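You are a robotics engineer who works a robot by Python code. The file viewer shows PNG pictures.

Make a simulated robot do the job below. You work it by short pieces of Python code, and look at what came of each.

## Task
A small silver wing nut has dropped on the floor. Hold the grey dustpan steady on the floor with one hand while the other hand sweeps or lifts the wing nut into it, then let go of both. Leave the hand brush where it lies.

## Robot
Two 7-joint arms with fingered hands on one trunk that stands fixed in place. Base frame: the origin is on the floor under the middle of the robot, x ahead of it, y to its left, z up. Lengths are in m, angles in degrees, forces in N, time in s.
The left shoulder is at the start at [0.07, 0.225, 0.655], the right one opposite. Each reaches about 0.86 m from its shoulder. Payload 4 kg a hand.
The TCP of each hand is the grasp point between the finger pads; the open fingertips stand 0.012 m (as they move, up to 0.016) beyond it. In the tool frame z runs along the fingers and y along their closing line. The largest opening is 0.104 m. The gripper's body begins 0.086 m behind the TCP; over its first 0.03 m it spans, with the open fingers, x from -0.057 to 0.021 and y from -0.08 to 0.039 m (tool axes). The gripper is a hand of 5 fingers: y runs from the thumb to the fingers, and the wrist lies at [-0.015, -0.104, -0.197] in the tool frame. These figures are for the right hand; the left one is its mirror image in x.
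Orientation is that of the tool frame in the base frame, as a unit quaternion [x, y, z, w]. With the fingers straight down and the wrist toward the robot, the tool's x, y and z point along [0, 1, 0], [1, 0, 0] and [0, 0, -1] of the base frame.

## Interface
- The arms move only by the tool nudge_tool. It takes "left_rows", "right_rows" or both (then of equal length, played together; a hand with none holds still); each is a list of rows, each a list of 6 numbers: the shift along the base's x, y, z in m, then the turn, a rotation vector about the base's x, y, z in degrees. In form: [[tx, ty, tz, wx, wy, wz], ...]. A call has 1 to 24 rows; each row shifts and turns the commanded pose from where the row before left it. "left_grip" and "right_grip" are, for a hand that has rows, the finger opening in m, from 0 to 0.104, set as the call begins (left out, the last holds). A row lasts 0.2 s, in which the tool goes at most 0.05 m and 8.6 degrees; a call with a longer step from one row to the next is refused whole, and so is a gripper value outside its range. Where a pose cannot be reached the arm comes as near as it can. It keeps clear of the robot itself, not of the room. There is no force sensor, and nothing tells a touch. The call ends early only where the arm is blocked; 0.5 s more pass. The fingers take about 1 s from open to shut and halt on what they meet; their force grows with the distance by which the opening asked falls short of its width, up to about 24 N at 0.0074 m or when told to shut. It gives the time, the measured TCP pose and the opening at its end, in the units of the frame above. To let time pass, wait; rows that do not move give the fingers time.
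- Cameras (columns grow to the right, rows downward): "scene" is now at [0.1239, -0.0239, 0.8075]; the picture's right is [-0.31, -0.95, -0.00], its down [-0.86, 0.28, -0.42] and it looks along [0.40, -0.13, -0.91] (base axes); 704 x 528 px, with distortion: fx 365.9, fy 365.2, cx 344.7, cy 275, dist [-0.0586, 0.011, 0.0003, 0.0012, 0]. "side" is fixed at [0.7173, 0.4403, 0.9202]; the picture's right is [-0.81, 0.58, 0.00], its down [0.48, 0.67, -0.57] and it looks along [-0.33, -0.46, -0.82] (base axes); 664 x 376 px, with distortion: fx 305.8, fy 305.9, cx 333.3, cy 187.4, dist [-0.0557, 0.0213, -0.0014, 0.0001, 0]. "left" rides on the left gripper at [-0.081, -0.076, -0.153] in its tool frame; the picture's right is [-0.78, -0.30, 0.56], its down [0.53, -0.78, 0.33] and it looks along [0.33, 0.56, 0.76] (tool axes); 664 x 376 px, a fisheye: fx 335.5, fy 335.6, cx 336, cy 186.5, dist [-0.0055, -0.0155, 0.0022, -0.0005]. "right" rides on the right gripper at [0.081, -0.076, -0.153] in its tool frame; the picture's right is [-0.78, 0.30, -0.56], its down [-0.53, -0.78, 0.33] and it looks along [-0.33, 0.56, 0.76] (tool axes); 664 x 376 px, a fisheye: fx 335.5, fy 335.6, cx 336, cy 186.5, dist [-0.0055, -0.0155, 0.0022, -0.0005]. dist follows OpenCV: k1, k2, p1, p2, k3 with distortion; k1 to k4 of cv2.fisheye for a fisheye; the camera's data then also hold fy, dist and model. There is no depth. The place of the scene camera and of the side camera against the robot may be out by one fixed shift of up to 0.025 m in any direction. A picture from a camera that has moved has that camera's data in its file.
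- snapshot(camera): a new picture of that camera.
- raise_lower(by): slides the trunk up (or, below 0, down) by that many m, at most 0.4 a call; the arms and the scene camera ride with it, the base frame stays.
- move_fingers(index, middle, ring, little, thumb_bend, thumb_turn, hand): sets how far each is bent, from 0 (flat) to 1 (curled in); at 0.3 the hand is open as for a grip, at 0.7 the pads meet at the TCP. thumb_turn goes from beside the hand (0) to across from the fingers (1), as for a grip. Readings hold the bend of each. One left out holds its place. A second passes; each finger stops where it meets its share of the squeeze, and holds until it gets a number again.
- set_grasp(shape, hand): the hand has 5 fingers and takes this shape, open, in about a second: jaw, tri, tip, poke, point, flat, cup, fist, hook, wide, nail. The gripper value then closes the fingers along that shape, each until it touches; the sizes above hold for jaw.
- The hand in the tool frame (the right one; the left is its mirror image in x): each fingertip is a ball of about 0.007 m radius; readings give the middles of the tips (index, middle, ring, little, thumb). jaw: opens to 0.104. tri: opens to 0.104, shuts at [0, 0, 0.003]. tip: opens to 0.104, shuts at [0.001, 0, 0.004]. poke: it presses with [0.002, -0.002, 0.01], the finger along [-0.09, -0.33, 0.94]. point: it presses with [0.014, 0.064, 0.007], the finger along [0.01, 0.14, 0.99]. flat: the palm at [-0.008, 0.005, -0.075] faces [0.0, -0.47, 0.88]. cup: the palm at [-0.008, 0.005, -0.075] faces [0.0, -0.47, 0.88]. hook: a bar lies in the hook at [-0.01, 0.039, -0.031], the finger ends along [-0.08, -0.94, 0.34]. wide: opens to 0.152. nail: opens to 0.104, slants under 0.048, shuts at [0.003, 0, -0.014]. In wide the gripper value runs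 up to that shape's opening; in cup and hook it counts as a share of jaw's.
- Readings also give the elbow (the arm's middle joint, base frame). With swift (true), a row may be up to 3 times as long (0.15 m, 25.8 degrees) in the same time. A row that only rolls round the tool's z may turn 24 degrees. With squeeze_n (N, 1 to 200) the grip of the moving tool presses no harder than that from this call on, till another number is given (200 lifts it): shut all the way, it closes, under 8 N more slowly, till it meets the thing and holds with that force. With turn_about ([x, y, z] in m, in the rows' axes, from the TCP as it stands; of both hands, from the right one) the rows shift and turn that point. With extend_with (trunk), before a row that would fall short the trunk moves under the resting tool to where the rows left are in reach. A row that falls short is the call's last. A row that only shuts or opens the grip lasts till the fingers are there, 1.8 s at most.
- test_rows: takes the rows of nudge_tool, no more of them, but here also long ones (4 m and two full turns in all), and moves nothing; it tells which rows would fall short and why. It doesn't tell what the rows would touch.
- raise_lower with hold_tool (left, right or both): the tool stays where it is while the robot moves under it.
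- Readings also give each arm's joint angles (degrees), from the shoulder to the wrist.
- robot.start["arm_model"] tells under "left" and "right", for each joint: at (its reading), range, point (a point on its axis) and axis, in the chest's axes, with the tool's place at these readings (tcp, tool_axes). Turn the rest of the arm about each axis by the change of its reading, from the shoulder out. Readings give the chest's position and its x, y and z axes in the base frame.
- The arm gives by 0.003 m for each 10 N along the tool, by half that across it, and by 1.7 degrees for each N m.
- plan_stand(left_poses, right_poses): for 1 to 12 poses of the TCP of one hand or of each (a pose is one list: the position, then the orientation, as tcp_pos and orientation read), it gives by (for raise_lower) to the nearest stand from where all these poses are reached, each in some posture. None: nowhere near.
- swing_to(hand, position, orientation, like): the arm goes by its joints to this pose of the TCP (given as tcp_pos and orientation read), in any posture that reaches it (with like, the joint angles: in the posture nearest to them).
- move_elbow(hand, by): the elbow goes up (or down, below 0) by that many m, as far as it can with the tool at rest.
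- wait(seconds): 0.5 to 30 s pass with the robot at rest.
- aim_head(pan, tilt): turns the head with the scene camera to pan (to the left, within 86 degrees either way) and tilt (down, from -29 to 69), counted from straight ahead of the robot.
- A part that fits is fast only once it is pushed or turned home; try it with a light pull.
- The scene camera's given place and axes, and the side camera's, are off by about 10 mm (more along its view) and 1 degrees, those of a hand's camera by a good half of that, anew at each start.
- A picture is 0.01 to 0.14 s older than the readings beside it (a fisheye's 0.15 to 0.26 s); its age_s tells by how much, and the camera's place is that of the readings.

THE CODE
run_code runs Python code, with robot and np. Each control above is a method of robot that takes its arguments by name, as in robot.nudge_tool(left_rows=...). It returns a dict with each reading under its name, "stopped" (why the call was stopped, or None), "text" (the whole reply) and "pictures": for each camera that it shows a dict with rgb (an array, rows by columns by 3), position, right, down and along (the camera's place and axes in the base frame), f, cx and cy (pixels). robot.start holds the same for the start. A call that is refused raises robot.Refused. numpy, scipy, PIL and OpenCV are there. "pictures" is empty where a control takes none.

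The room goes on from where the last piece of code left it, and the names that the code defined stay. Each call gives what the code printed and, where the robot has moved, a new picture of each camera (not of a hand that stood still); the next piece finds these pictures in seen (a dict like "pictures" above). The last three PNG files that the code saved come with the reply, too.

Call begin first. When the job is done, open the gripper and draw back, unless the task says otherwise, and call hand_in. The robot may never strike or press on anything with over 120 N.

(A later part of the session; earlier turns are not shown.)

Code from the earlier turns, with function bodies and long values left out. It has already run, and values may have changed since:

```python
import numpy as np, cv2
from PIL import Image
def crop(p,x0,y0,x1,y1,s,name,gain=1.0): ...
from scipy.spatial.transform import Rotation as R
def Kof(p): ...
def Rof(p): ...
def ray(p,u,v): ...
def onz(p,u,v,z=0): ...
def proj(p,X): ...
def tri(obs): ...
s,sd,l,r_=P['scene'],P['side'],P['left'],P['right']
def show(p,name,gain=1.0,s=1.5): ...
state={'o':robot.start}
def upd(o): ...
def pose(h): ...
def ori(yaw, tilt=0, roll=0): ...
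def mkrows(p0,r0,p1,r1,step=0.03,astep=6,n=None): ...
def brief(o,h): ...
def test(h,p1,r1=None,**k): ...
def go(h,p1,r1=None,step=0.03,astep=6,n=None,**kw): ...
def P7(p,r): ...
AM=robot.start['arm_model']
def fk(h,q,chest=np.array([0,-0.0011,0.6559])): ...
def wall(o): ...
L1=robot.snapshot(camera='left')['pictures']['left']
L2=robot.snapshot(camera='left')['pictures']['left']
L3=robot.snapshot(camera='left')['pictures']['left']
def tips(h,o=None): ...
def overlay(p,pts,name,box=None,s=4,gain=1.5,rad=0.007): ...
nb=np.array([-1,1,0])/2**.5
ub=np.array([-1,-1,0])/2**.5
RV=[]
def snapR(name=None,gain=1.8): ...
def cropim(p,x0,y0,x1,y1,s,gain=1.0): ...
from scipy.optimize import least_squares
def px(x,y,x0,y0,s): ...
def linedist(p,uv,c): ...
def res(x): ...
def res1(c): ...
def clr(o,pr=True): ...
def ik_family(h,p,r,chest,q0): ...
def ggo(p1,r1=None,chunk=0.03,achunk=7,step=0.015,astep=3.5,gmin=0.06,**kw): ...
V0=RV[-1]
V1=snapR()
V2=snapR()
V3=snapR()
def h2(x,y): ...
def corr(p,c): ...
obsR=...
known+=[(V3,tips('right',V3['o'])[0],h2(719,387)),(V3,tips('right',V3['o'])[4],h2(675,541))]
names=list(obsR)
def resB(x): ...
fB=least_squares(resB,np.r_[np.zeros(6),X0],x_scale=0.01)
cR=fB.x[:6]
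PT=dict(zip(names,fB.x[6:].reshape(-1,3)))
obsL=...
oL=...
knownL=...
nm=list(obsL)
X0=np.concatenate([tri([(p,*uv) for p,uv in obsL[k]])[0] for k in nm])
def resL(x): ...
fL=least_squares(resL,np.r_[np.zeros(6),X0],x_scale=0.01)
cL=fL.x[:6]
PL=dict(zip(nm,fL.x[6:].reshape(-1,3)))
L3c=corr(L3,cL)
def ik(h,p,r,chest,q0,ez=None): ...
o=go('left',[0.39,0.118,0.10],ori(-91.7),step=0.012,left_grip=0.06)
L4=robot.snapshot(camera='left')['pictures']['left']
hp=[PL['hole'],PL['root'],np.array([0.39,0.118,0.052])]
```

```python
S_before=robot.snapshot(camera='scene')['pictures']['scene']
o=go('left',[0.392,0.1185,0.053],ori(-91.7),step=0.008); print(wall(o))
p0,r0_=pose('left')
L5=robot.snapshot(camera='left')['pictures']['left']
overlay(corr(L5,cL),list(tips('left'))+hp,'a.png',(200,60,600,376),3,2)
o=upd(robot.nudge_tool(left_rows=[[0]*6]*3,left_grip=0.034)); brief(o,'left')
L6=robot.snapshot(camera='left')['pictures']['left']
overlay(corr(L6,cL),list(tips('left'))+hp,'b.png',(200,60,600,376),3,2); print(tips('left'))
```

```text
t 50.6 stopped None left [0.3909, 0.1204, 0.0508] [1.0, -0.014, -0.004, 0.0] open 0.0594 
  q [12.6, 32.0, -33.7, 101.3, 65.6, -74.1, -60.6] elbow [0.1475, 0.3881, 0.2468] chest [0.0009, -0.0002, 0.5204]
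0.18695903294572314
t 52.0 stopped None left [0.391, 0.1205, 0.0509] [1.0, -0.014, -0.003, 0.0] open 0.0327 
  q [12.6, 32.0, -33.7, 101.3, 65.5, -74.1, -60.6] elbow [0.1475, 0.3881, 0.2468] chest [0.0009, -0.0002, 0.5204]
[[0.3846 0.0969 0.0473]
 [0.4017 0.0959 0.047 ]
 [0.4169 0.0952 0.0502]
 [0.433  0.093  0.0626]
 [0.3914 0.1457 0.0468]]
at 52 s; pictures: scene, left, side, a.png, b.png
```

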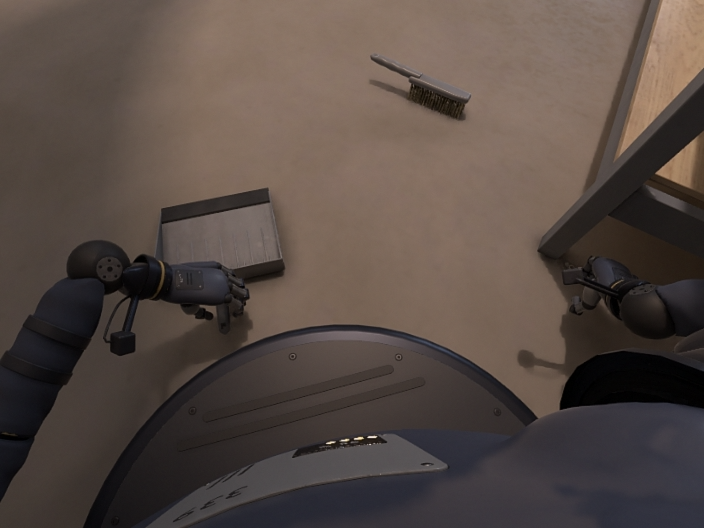

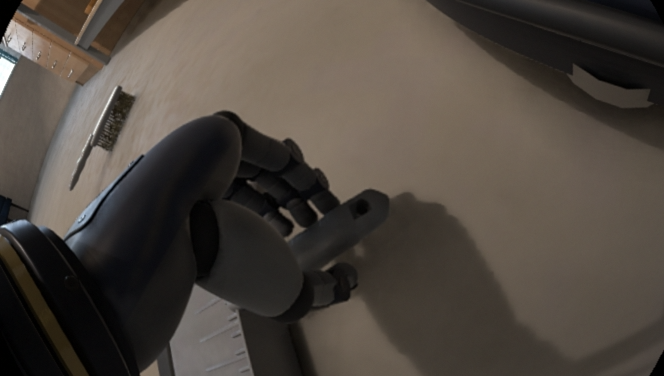

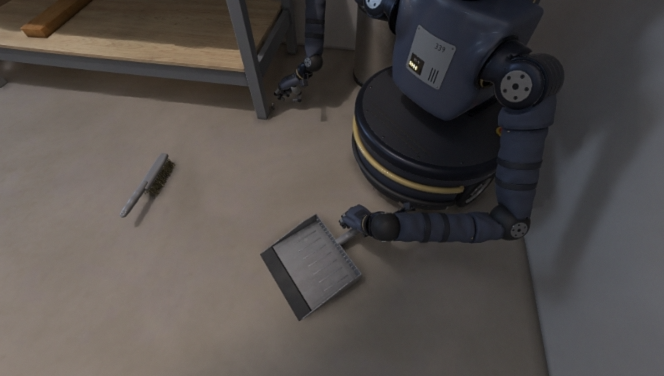

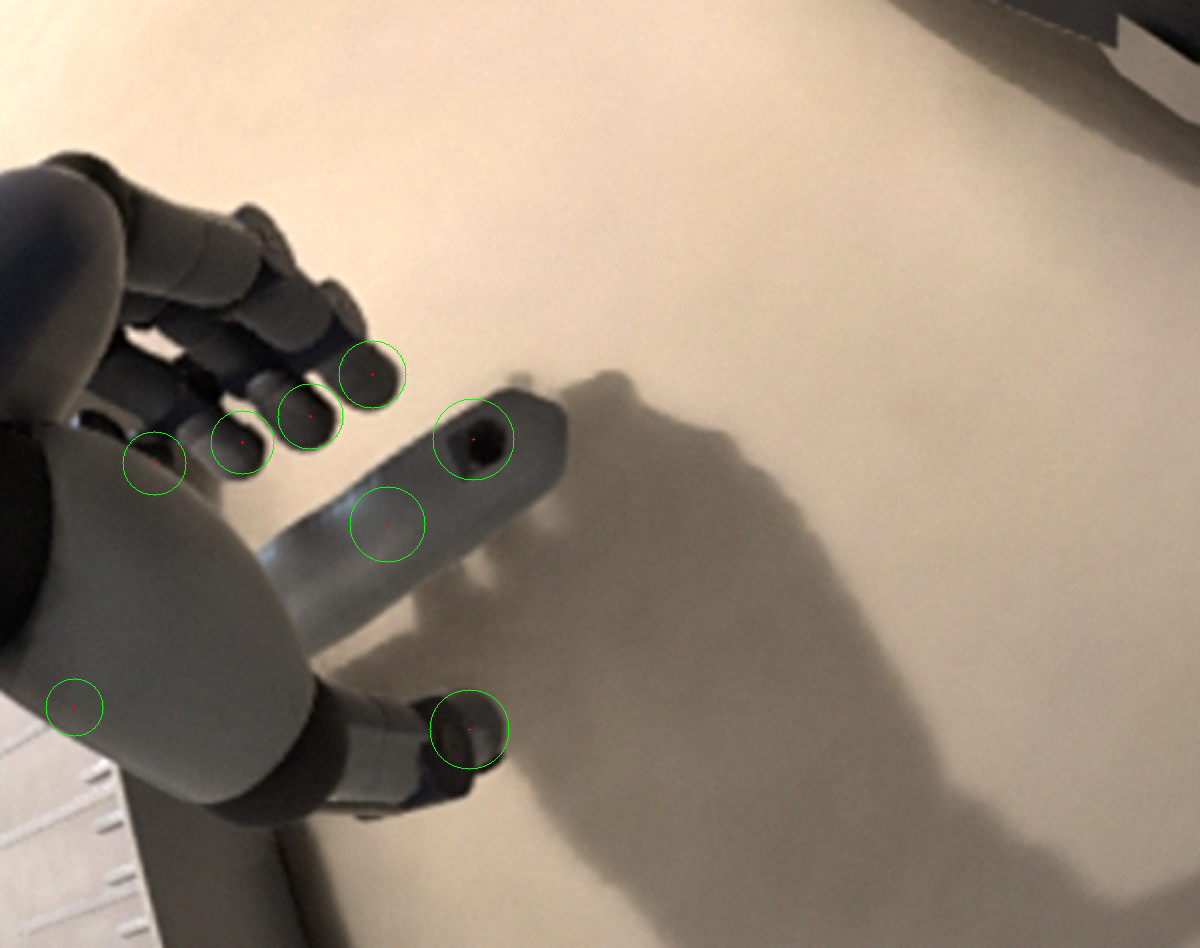

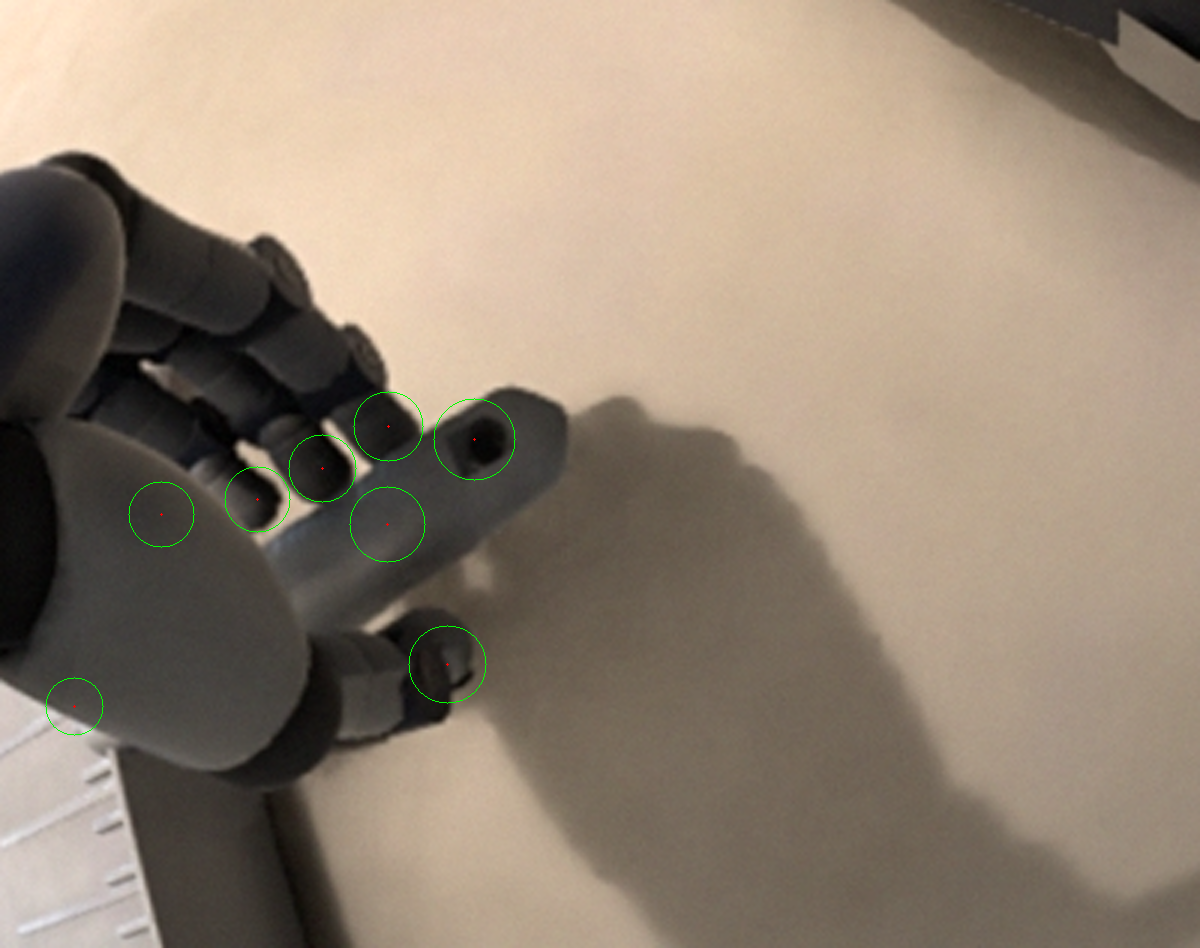

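```python
o=upd(robot.nudge_tool(left_rows=[[0,-0.001,0.002,0,0,0]]*2)); brief(o,'left')
o=upd(robot.nudge_tool(left_rows=[[0]*6]*6,left_grip=0.0,squeeze_n=8)); brief(o,'left'); print(o['text'])
L7=robot.snapshot(camera='left')['pictures']['left']
overlay(corr(L7,cL),list(tips('left'))+hp,'a.png',(200,60,600,376),3,2); print(tips('left'))
S_after=robot.snapshot(camera='scene')['pictures']['scene']
Image.fromarray(np.hstack([cropim(S_before,140,170,300,345,4,1.6),cropim(S_after,140,170,300,345,4,1.6)])).save('b.png')
```

```text
t 52.6 stopped None left [0.3927, 0.1169, 0.0551] [1.0, -0.013, -0.003, 0.001] open 0.033 
  q [13.1, 31.9, -33.7, 101.8, 65.5, -74.5, -60.0] elbow [0.15, 0.3881, 0.2441] chest [0.0009, -0.0002, 0.5204]
t 54.4 stopped None left [0.3925, 0.1171, 0.055] [1.0, -0.015, -0.003, 0.001] open 0.0152 
  q [13.1, 31.9, -33.7, 101.8, 65.6, -74.6, -60.0] elbow [0.15, 0.3881, 0.2441] chest [0.0009, -0.0002, 0.5204]
time_s: 54.4
left_tcp_pos: [0.3925, 0.1171, 0.055]
left_orientation: [1.0, -0.015, -0.003, 0.001]
left_opening: 0.0152
left_shape: jaw
left_bend: [0.64, 0.64, 0.64, 0.68, 0.63, 1.0]
left_fingertips: [[-0.0057, 0.0137, 0.0042], [0.0113, 0.0157, 0.0045], [0.0284, 0.0145, 0.0005], [0.0432, 0.0121, -0.0117], [0.0004, -0.018, 0.0035]]
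left_joint angles: [13.1, 31.9, -33.7, 101.8, 65.6, -74.6, -60.0]
left_elbow: [0.15, 0.3881, 0.2441]
right_tcp_pos: [0.2671, -0.5373, 0.0401]
right_orientation: [0.913, 0.407, 0.008, 0.024]
right_opening: 0.0347
right_shape: nail
right_bend: [0.69, 0.93, 0.95, 0.96, 0.48, 1.0]
right_fingertips: [[0.0023, 0.0242, -0.0137], [-0.0081, -0.004, -0.0469], [-0.0243, -0.0069, -0.056], [-0.0363, -0.0077, -0.0626], [0.0021, -0.025, -0.0151]]
right_joint angles: [23.2, 92.2, -93.5, 111.6, -15.2, -46.5, 140.3]
right_elbow: [0.0721, -0.5563, 0.5146]
left joints allow a turn about the tool's z of: [170.0, -50.0]
trunk travel left (down, up): [-0.015, 0.925]
chest position: [0.0009, -0.0002, 0.5204]
chest axes: [[1.0, 0.0, 0.0], [0.0, 1.0, 0.0001], [0.0, -0.0001, 1.0]]
head pan, tilt: [-15.0, 65.0]
[[0.3864 0.1036 0.0509]
 [0.4033 0.1011 0.0505]
 [0.4204 0.1018 0.0544]
 [0.4354 0.1037 0.0665]
 [0.3934 0.1351 0.0515]]
at 54 s; pictures: scene, left, side, a.png, b.png
```

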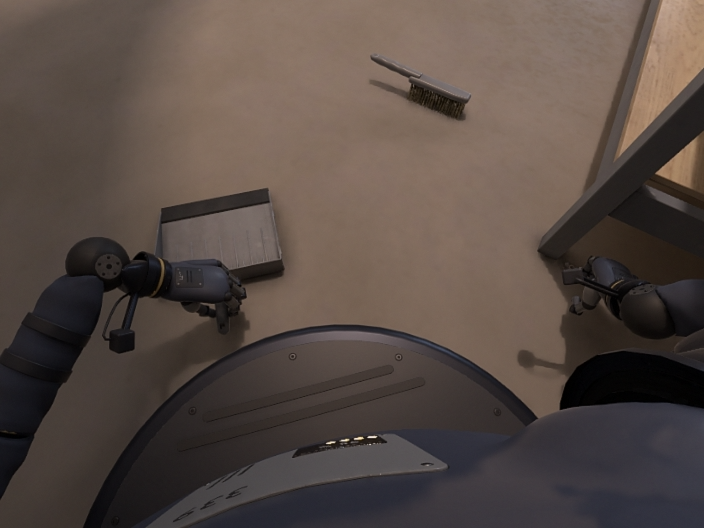

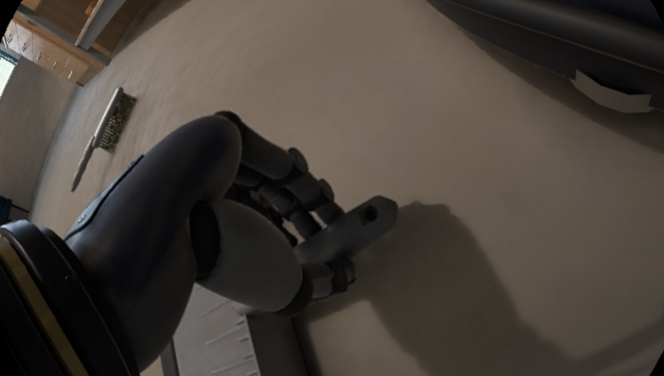

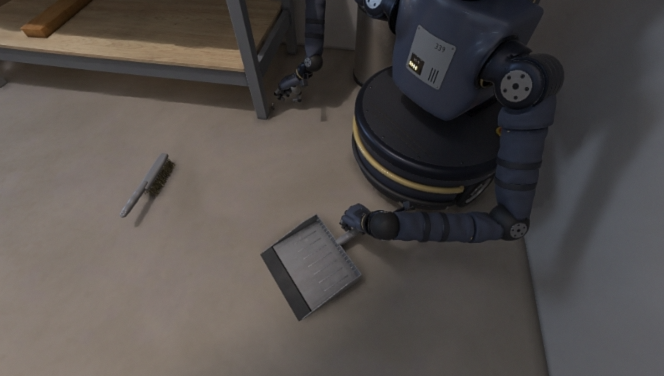

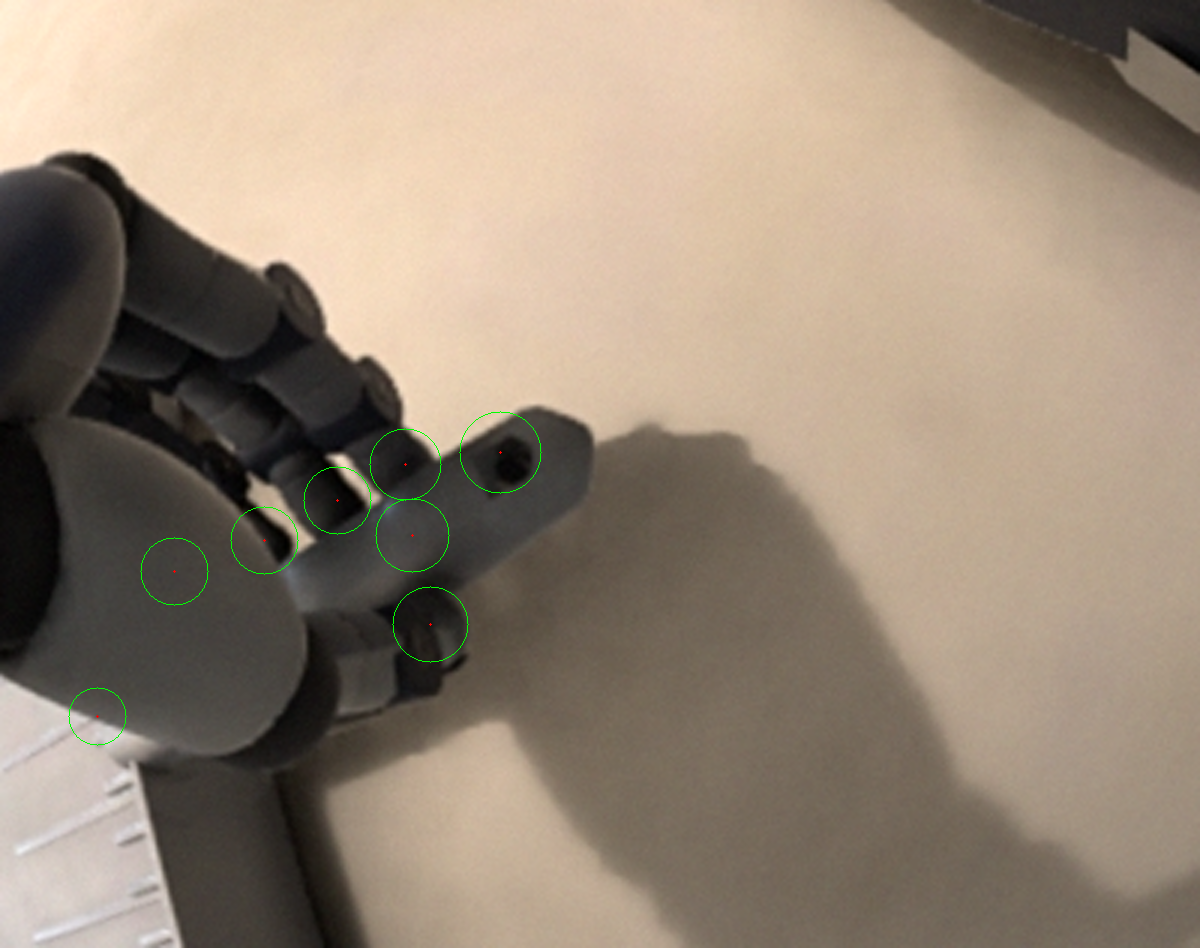

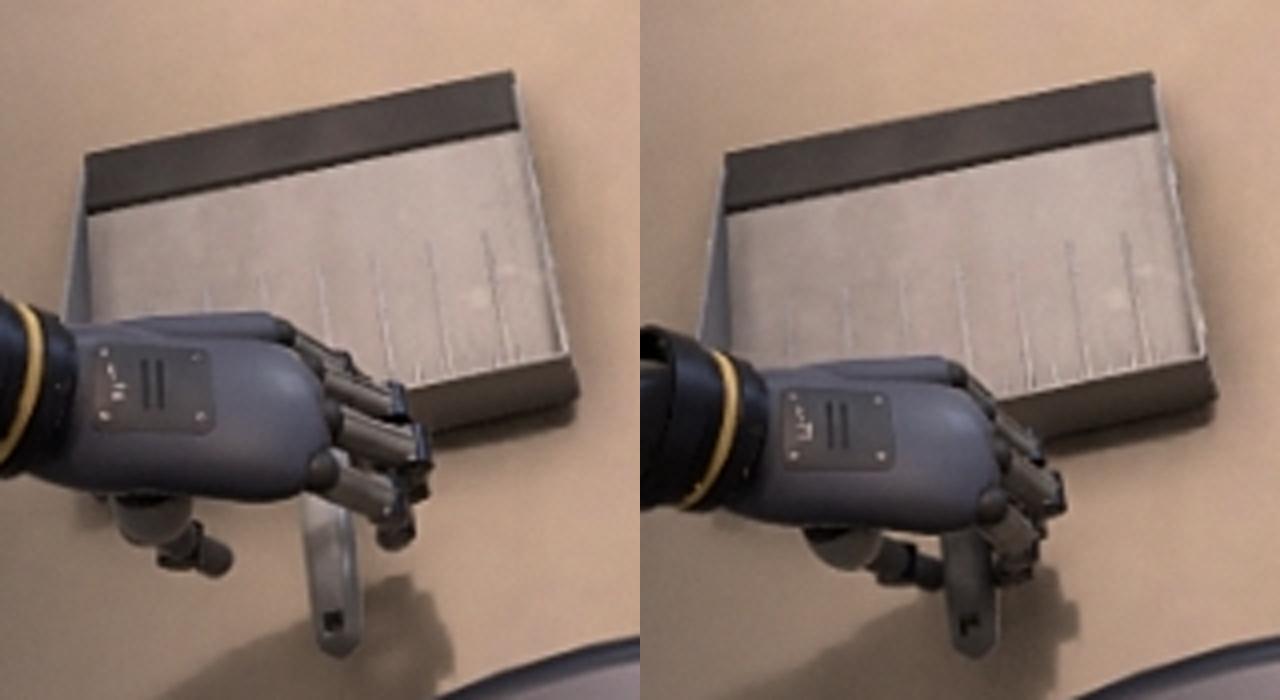

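```python
o=upd(robot.nudge_tool(right_rows=[[0]*6]*3,right_grip=0.027)); print(o['right_fingertips'],o['right_opening'])
def mid_tool():
    t=np.array(state['o']['right_fingertips']); return (t[0]+t[4])/2
rg=ori(-39)
hub=PT['hub'].copy()
def tcp_for(m,r): return np.array(m)-r.apply(mid_tool())
tg=tcp_for([hub[0],hub[1],0.042],rg); print(tg)
ggo(tg+0.03*nb+0.01*ub,rg)
V4=snapR(); print('hub seen at',proj(corr(V4,cR),hub))
overlay(corr(V4,cR),list(tips('right')[[0,4]])+[hub],'a.png',(250,80,470,340),4,3)
ggo(tg,rg,chunk=0.012,step=0.006)
V5=snapR()
overlay(corr(V5,cR),list(tips('right')[[0,4]])+[hub],'b.png',(250,80,470,340),4,3); brief(state['o'],'left')
```

```text
[[0.0018, 0.0209, -0.0125], [-0.0081, -0.004, -0.0469], [-0.0256, -0.0069, -0.0545], [-0.0369, -0.0077, -0.0624], [0.0015, -0.0206, -0.015]] 0.026
[ 0.3271 -0.5837  0.0283]
t 57.4 stopped None right [0.2988, -0.5699, 0.0266] [0.902, 0.431, -0.003, -0.001] open 0.0265 
  q [25.3, 90.1, -90.1, 100.9, -8.2, -33.5, 131.6] elbow [0.0788, -0.5566, 0.503] chest [0.0009, -0.0001, 0.5204]
   bench dist elbow,wrist [0.192 0.126 0.093] z [0.503 0.224 0.18 ] bin gap 0.132
hub seen at [325.2503 195.9927]
t 59.9 stopped None right [0.3272, -0.5835, 0.0282] [0.902, 0.431, -0.003, -0.001] open 0.0265 
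  q [27.4, 88.3, -87.8, 96.8, -0.8, -30.8, 123.7] elbow [0.0828, -0.5552, 0.4957] chest [0.001, -0.0002, 0.5204]
   bench dist elbow,wrist [0.188 0.098 0.065] z [0.495 0.225 0.181] bin gap 0.133
t 59.9 stopped None left [0.3925, 0.117, 0.0549] [1.0, -0.015, -0.003, 0.001] open 0.0155 
  q [13.1, 31.9, -33.8, 101.7, 65.6, -74.6, -60.0] elbow [0.15, 0.3881, 0.2441] chest [0.001, -0.0002, 0.5204]
at 60 s; pictures: scene, right, side, a.png, b.png
```

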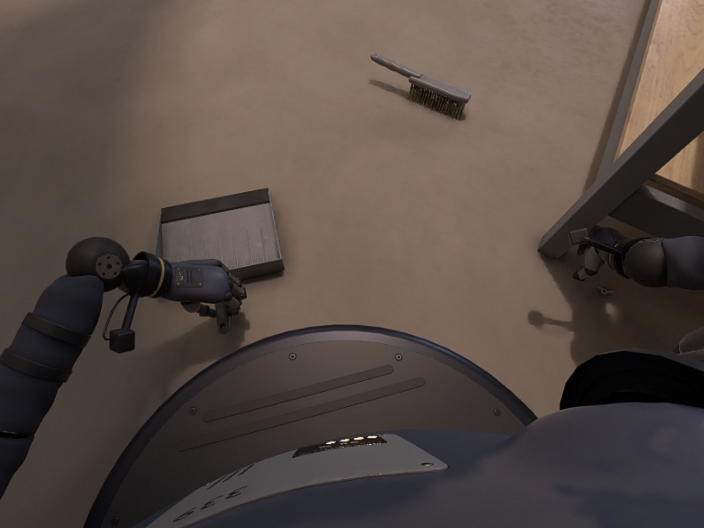

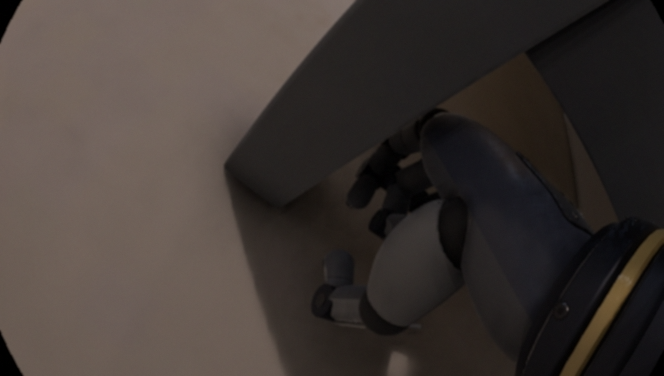

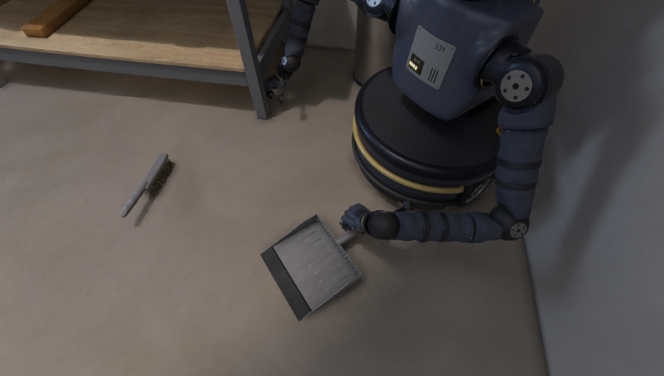

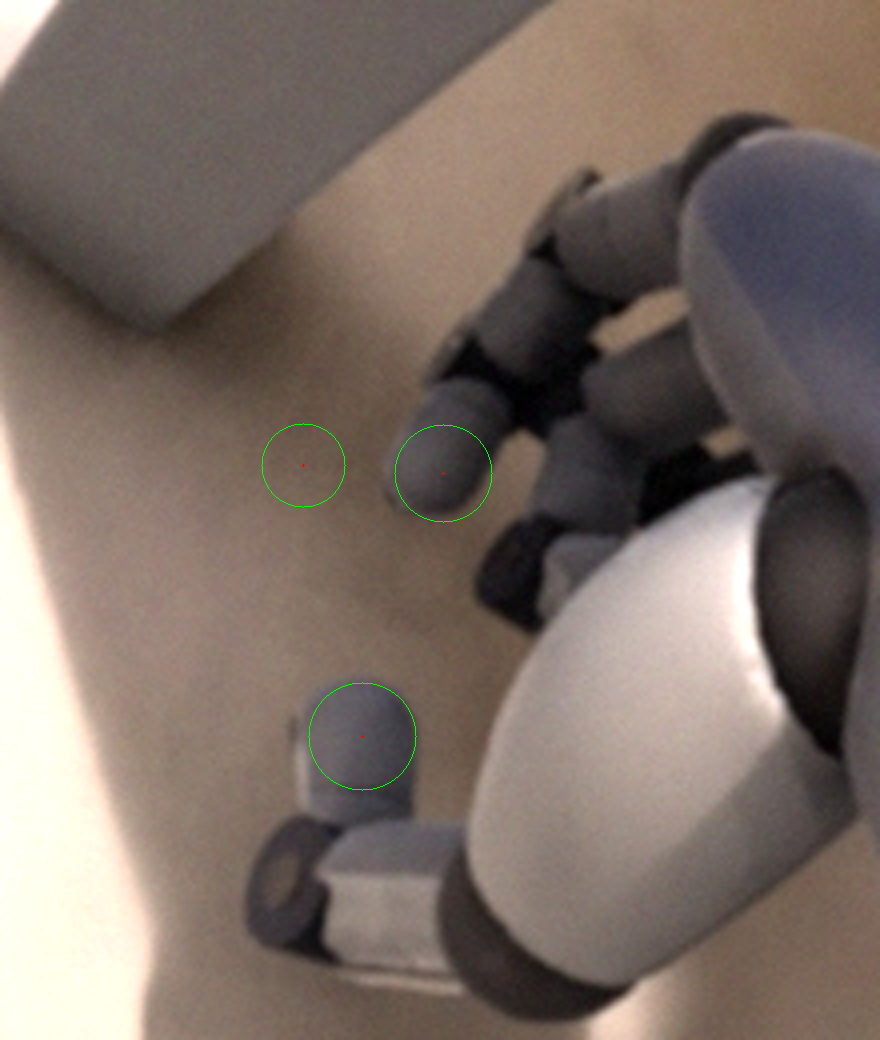

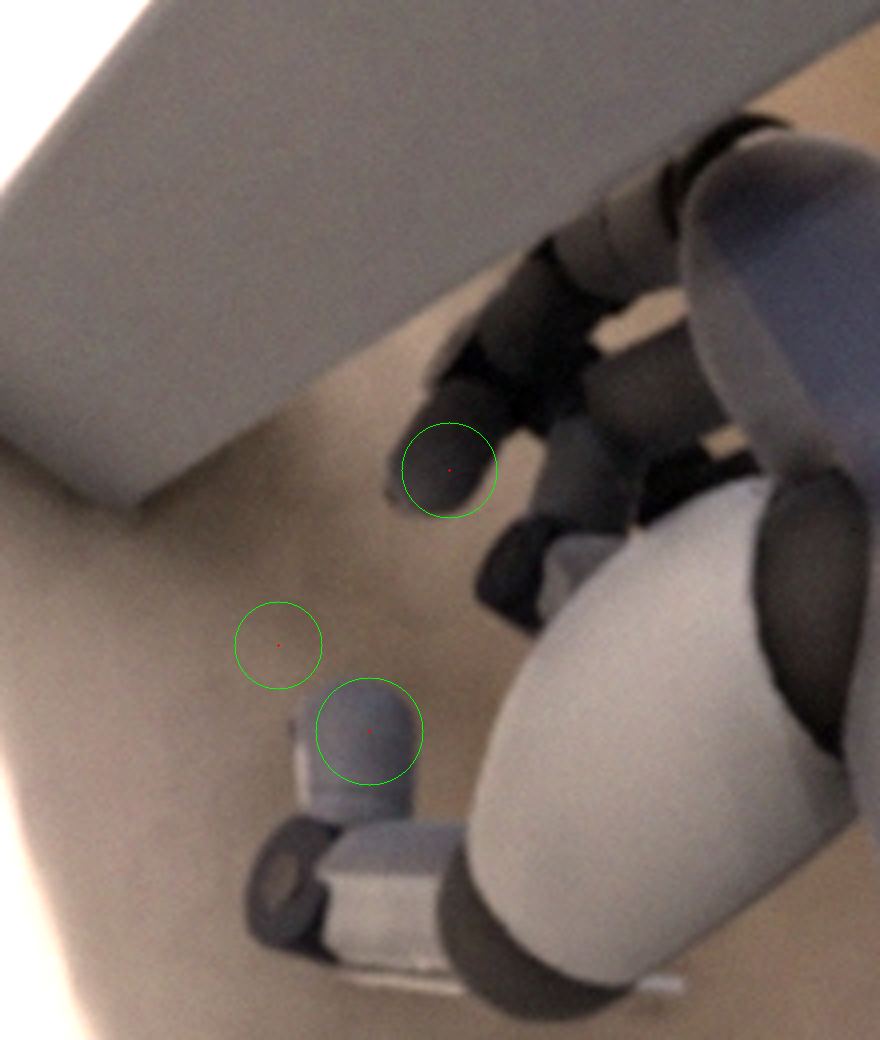

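```python
Sn=seen['scene']
Image.fromarray(np.hstack([cropim(S_after,530,220,650,330,6,2.5),cropim(Sn,530,220,650,330,6,2.5)])).save('a.png')
show(V4,'b.png',3,2); show(V5,'c.png',3,2)
print(onz(Sn,605,291,0.008), onz(Sn,539,250,0), onz(corr(V5,cR),410,327,0.01))
```

```text
[ 0.2533 -0.5979  0.008 ] [ 0.3769 -0.516  -0.    ] [ 0.2521 -0.6349  0.01  ]
at 60 s; pictures: a.png, b.png, c.png
```

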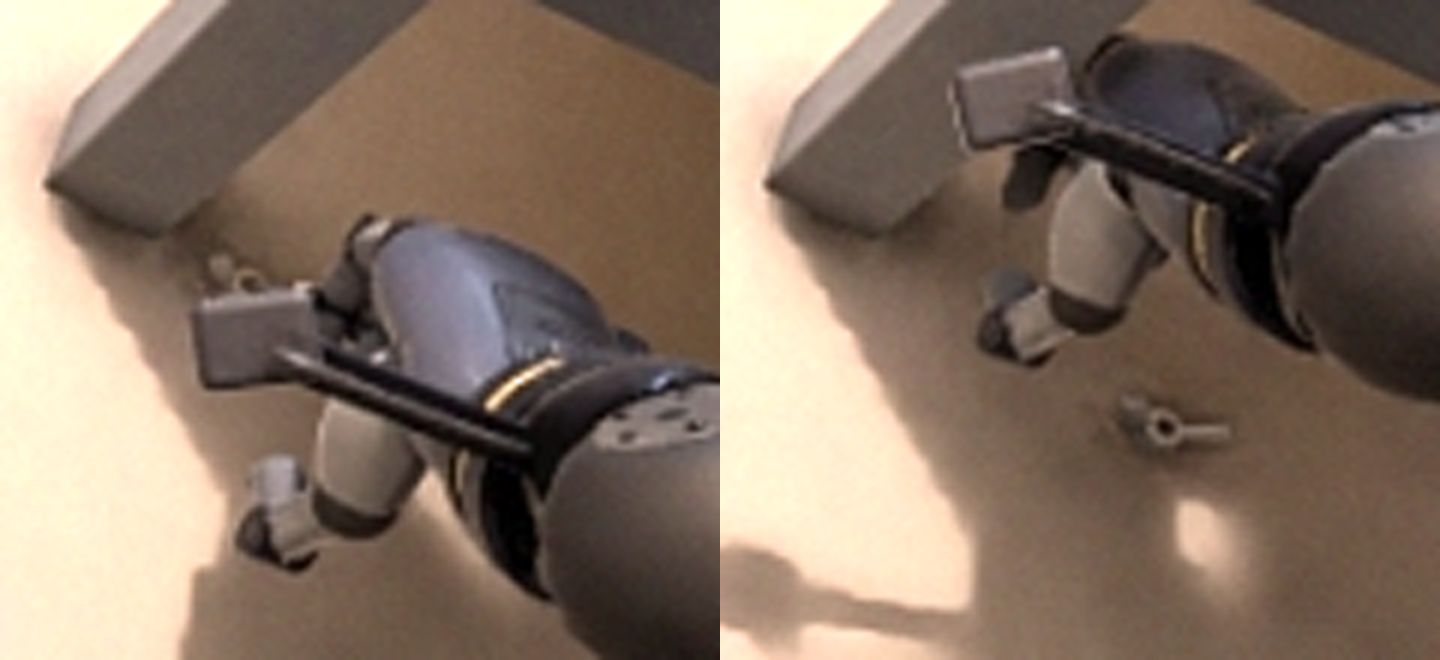

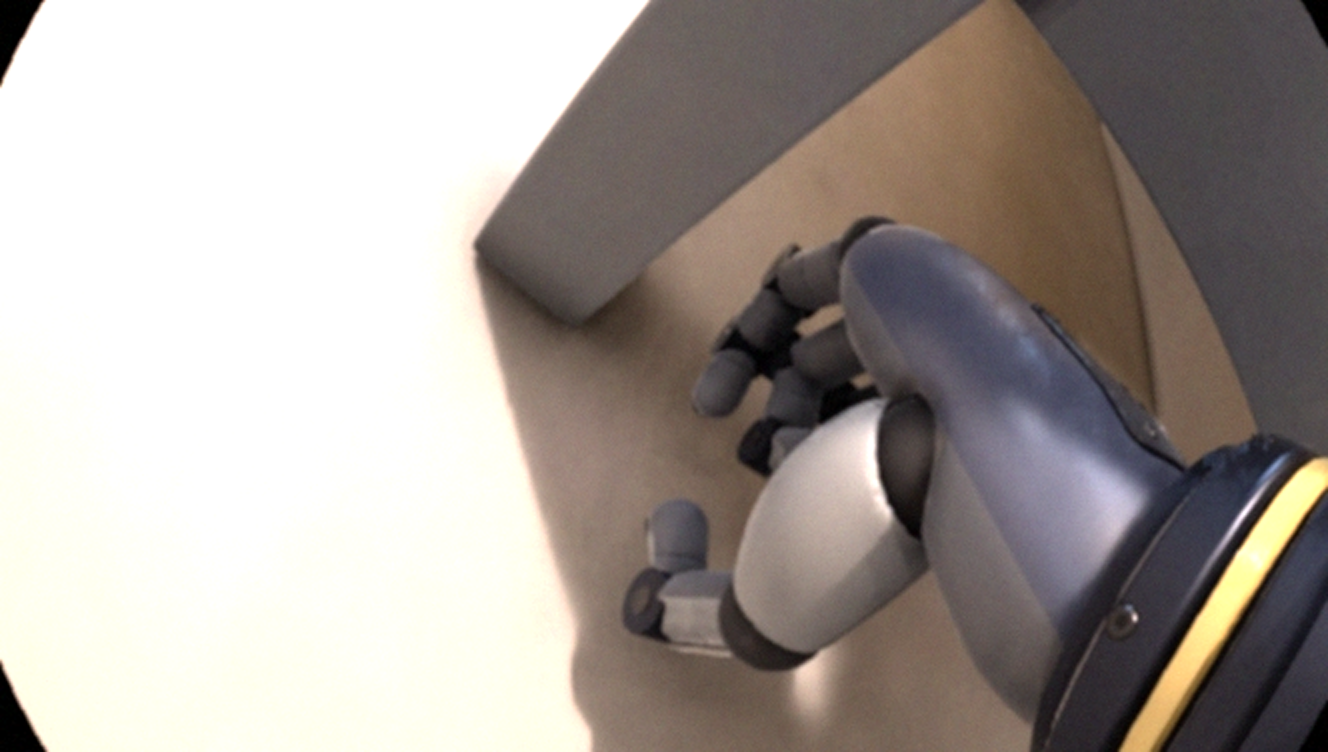

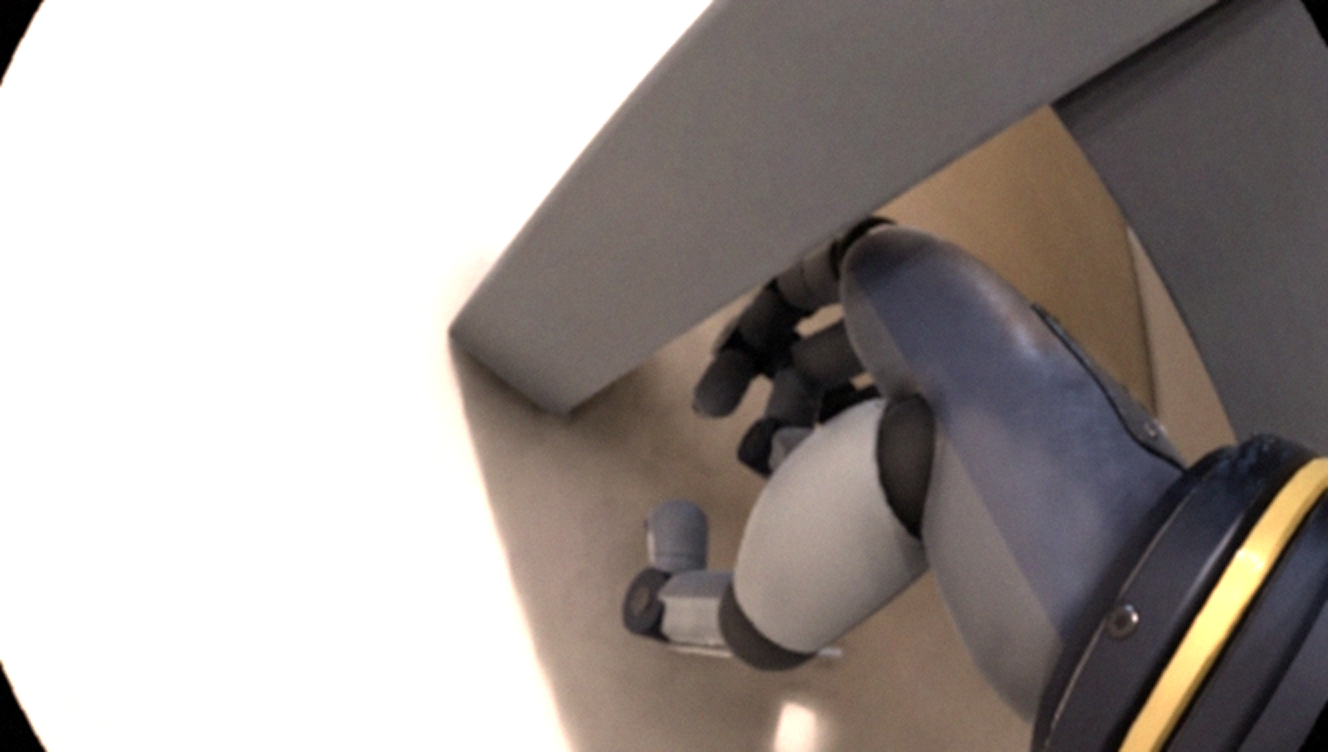

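```python
ggo([0.295,-0.565,0.045],ori(-39))
ggo([0.21,-0.60,0.05],ori(-25))
W1=snapR(); show(W1,'a.png',2.5,2)
print(onz(seen['scene'],605,291,0.008))
```

```text
t 61.6 stopped None right [0.2949, -0.5647, 0.0469] [0.903, 0.429, -0.003, 0.0] open 0.0265 
  q [25.3, 93.4, -89.3, 105.6, -6.7, -34.8, 130.0] elbow [0.0689, -0.5545, 0.5211] chest [0.0009, -0.0002, 0.5204]
   bench dist elbow,wrist [0.197 0.134 0.101] z [0.52  0.244 0.2  ] bin gap 0.136
t 64.6 stopped None right [0.2093, -0.5976, 0.052] [0.843, 0.539, -0.002, -0.001] open 0.0265 
  q [24.6, 100.2, -103.5, 100.9, -56.8, -27.4, 167.5] elbow [0.0513, -0.5538, 0.5526] chest [0.001, -0.0002, 0.5204]
   bench dist elbow,wrist [0.213 0.16  0.129] z [0.554 0.25  0.206] bin gap 0.143
[ 0.2533 -0.5979  0.008 ]
at 65 s; pictures: scene, right, side, a.png
```

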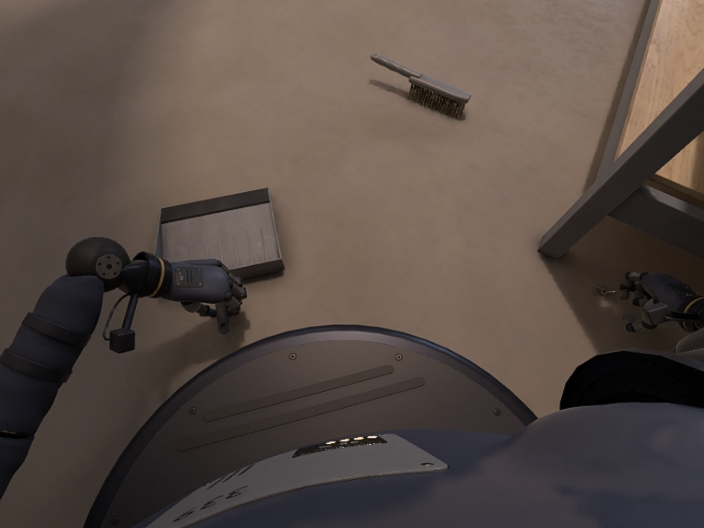

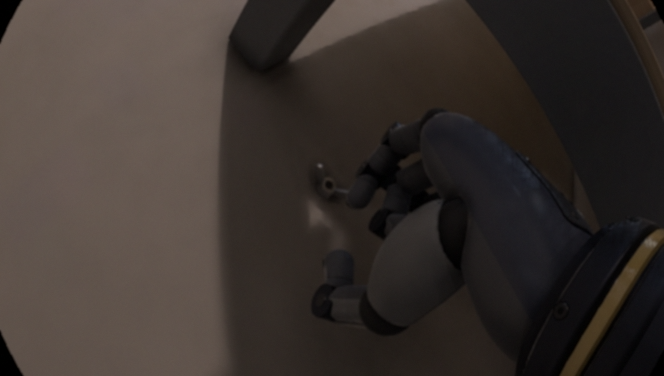

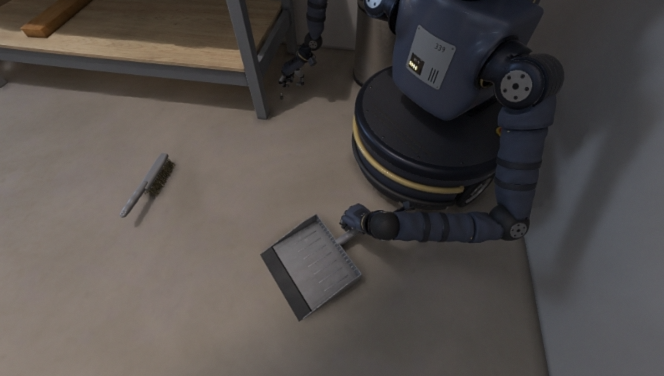

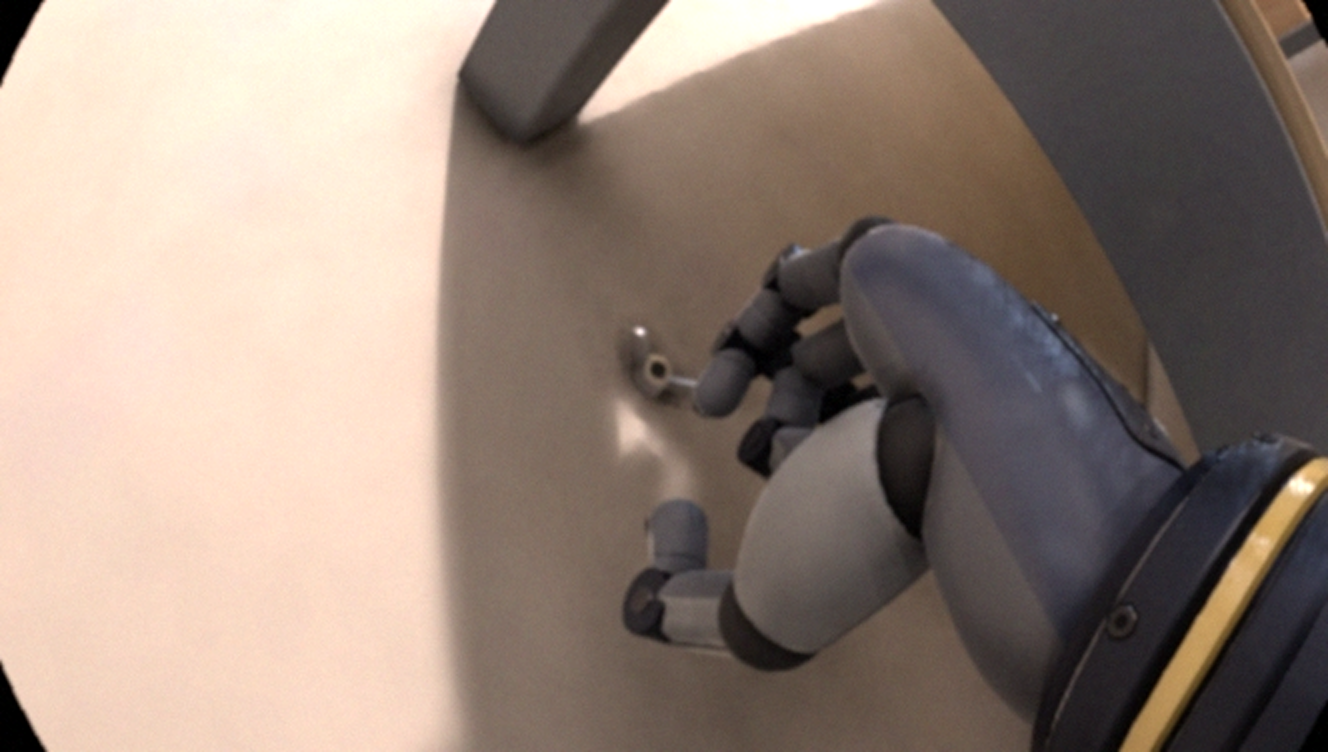

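```python
W1c=corr(W1,cR)
print('leg check',onz(W1c,*h2(458,75)),PT['leg1'],onz(W1c,*h2(524,144)),PT['leg2'])
hub=onz(W1c,*h2(658,370),0.0065); wA=onz(W1c,*h2(638,329),0.0145); wB=onz(corr(V5,cR),*h2(841,653),0.0145)
print(hub,wA,wB,'heading',np.degrees(np.arctan2(*(wA-hub)[[1,0]]))-90,np.degrees(np.arctan2(*(wA-wB)[[1,0]]))-90)
rg=ori(-25)
tg=tcp_for([hub[0],hub[1],0.040],rg); print(tg)
ggo(tg,rg,chunk=0.02,step=0.01)
W2=snapR()
overlay(corr(W2,cR),list(tips('right')[[0,4]])+[hub],'a.png',(270,170,420,320),6,3.5)
```

```text
leg check [ 0.3847 -0.5322  0.    ] [ 0.3844 -0.5321  0.0012] [ 0.3559 -0.5659  0.    ] [ 0.3556 -0.5639 -0.0002]
[ 0.2614 -0.6236  0.0065] [ 0.2729 -0.6105  0.0145] [ 0.2504 -0.6407  0.0145] heading -41.29842414005902 -36.70079661739622
[ 0.2605 -0.6251  0.0254]
t 68.0 stopped None right [0.2606, -0.6255, 0.0255] [0.845, 0.535, 0.001, 0.002] open 0.0265 
  q [26.9, 93.0, -99.6, 89.4, -55.5, -20.5, 168.6] elbow [0.0686, -0.5566, 0.5159] chest [0.0009, -0.0002, 0.5204]
   bench dist elbow,wrist [0.198 0.106 0.074] z [0.517 0.223 0.179] bin gap 0.132
at 68 s; pictures: scene, right, side, a.png
```

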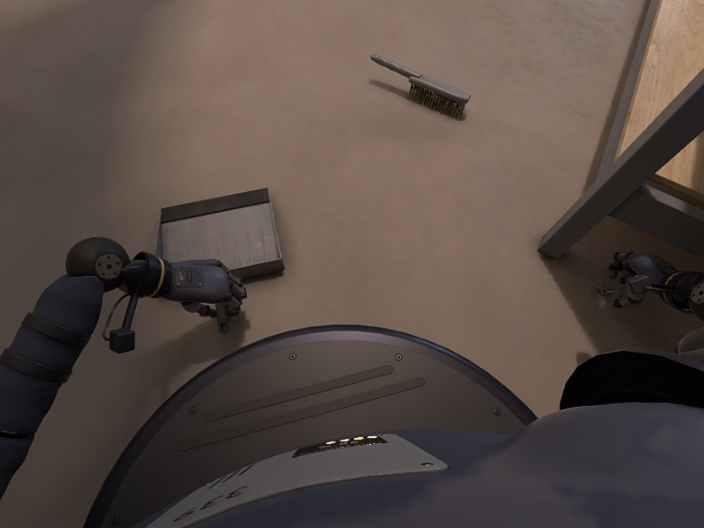

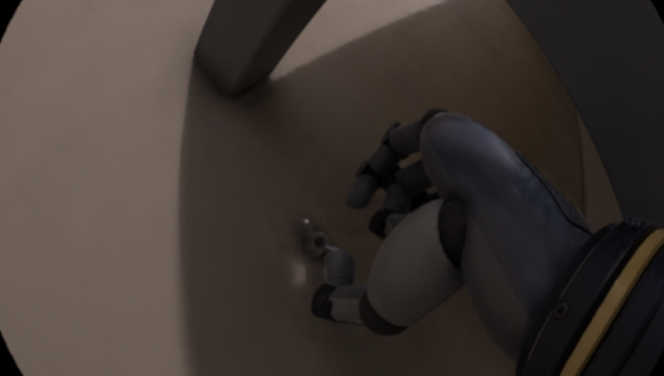

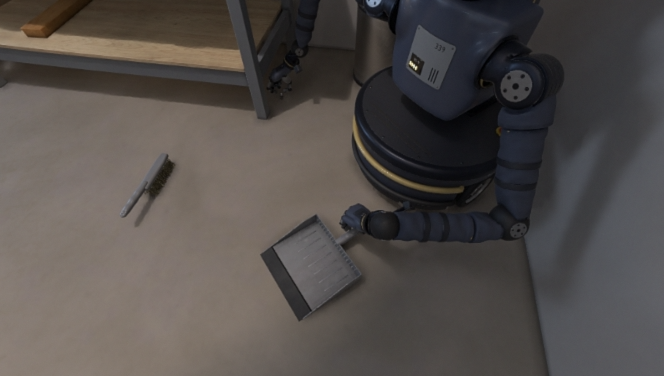

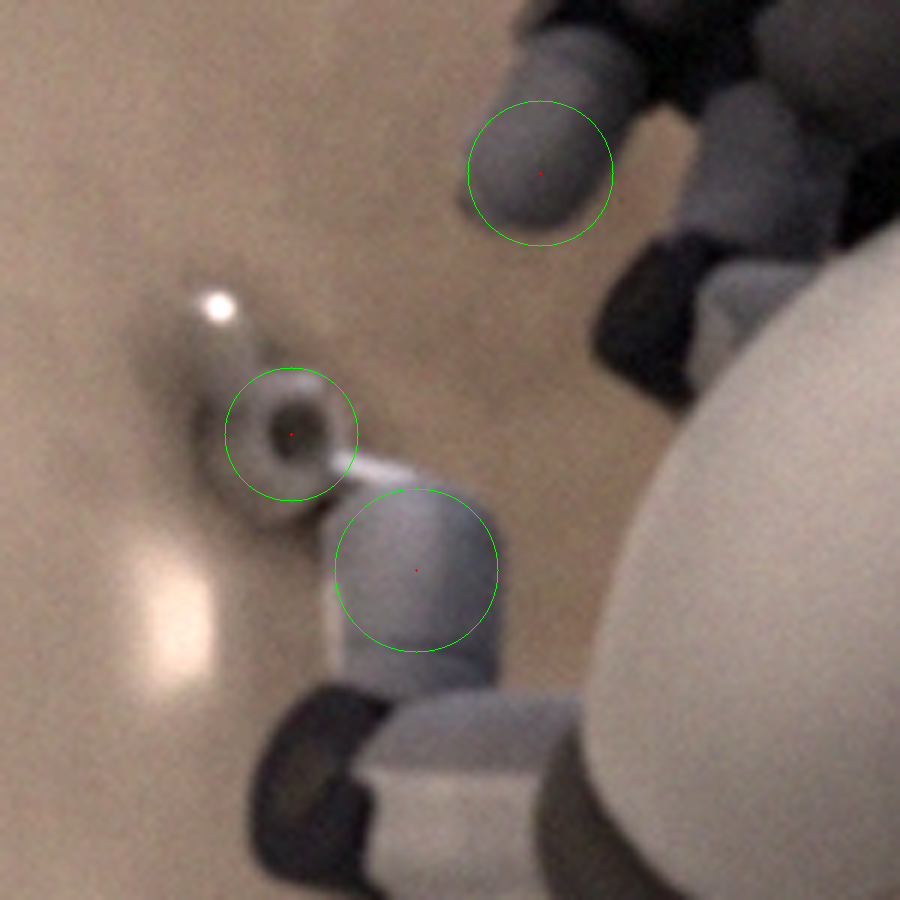

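```python
W2c=corr(W2,cR)
print(tri([(W1c,*h2(658,370)),(W2c,*px(298,430,270,170,6))]))
print(onz(W2c,*px(298,430,270,170,6),0.0075), onz(W2c,*px(218,303,270,170,6),0.016))
hub=onz(W2c,*px(298,430,270,170,6),0.0075)
rg=ori(-33)
test('right',tcp_for([hub[0],hub[1],0.007],rg),rg)
ggo(tcp_for([hub[0],hub[1],0.034],rg),rg,achunk=4,astep=2)
ggo(tcp_for([hub[0],hub[1],0.017],rg),rg,chunk=0.01,step=0.005)
W3=snapR(); print(tips('right')[[0,4]],tips('right')[[0,4]].mean(0),hub)
overlay(corr(W3,cR),list(tips('right')[[0,4]])+[hub],'a.png',(270,170,420,320),6,3.5)
```

```text
(array([ 0.2624, -0.6254,  0.0042]), [0.0003, 0.0003])
[ 0.2616 -0.6238  0.0075] [ 0.2718 -0.6106  0.016 ]
every row is in reach
right fingertips at the last pose, as now bent (base frame): [[0.278, -0.635, 0.006], [0.252, -0.631, 0.039], [0.24, -0.643, 0.047], [0.233, -0.652, 0.054], [0.243, -0.612, 0.007]]
t 69.5 stopped None right [0.2594, -0.6262, 0.0191] [0.878, 0.478, 0.001, 0.003] open 0.0265 
  q [26.0, 92.0, -98.7, 90.9, -38.9, -23.6, 158.5] elbow [0.0707, -0.5576, 0.5121] chest [0.001, -0.0002, 0.5204]
   bench dist elbow,wrist [0.196 0.113 0.08 ] z [0.512 0.216 0.173] bin gap 0.131
t 70.9 stopped None right [0.2592, -0.6241, 0.0054] [0.88, 0.475, -0.003, -0.001] open 0.0265 
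  q [25.4, 89.7, -98.9, 89.0, -38.1, -24.0, 158.5] elbow [0.077, -0.5576, 0.4986] chest [0.001, -0.0002, 0.5204]
   bench dist elbow,wrist [0.193 0.114 0.081] z [0.5   0.203 0.159] bin gap 0.129
[[ 0.2779 -0.6339  0.0195]
 [ 0.2429 -0.6115  0.0205]] [ 0.2604 -0.6227  0.02  ] [ 0.2616 -0.6238  0.0075]
at 71 s; pictures: scene, right, side, a.png
```

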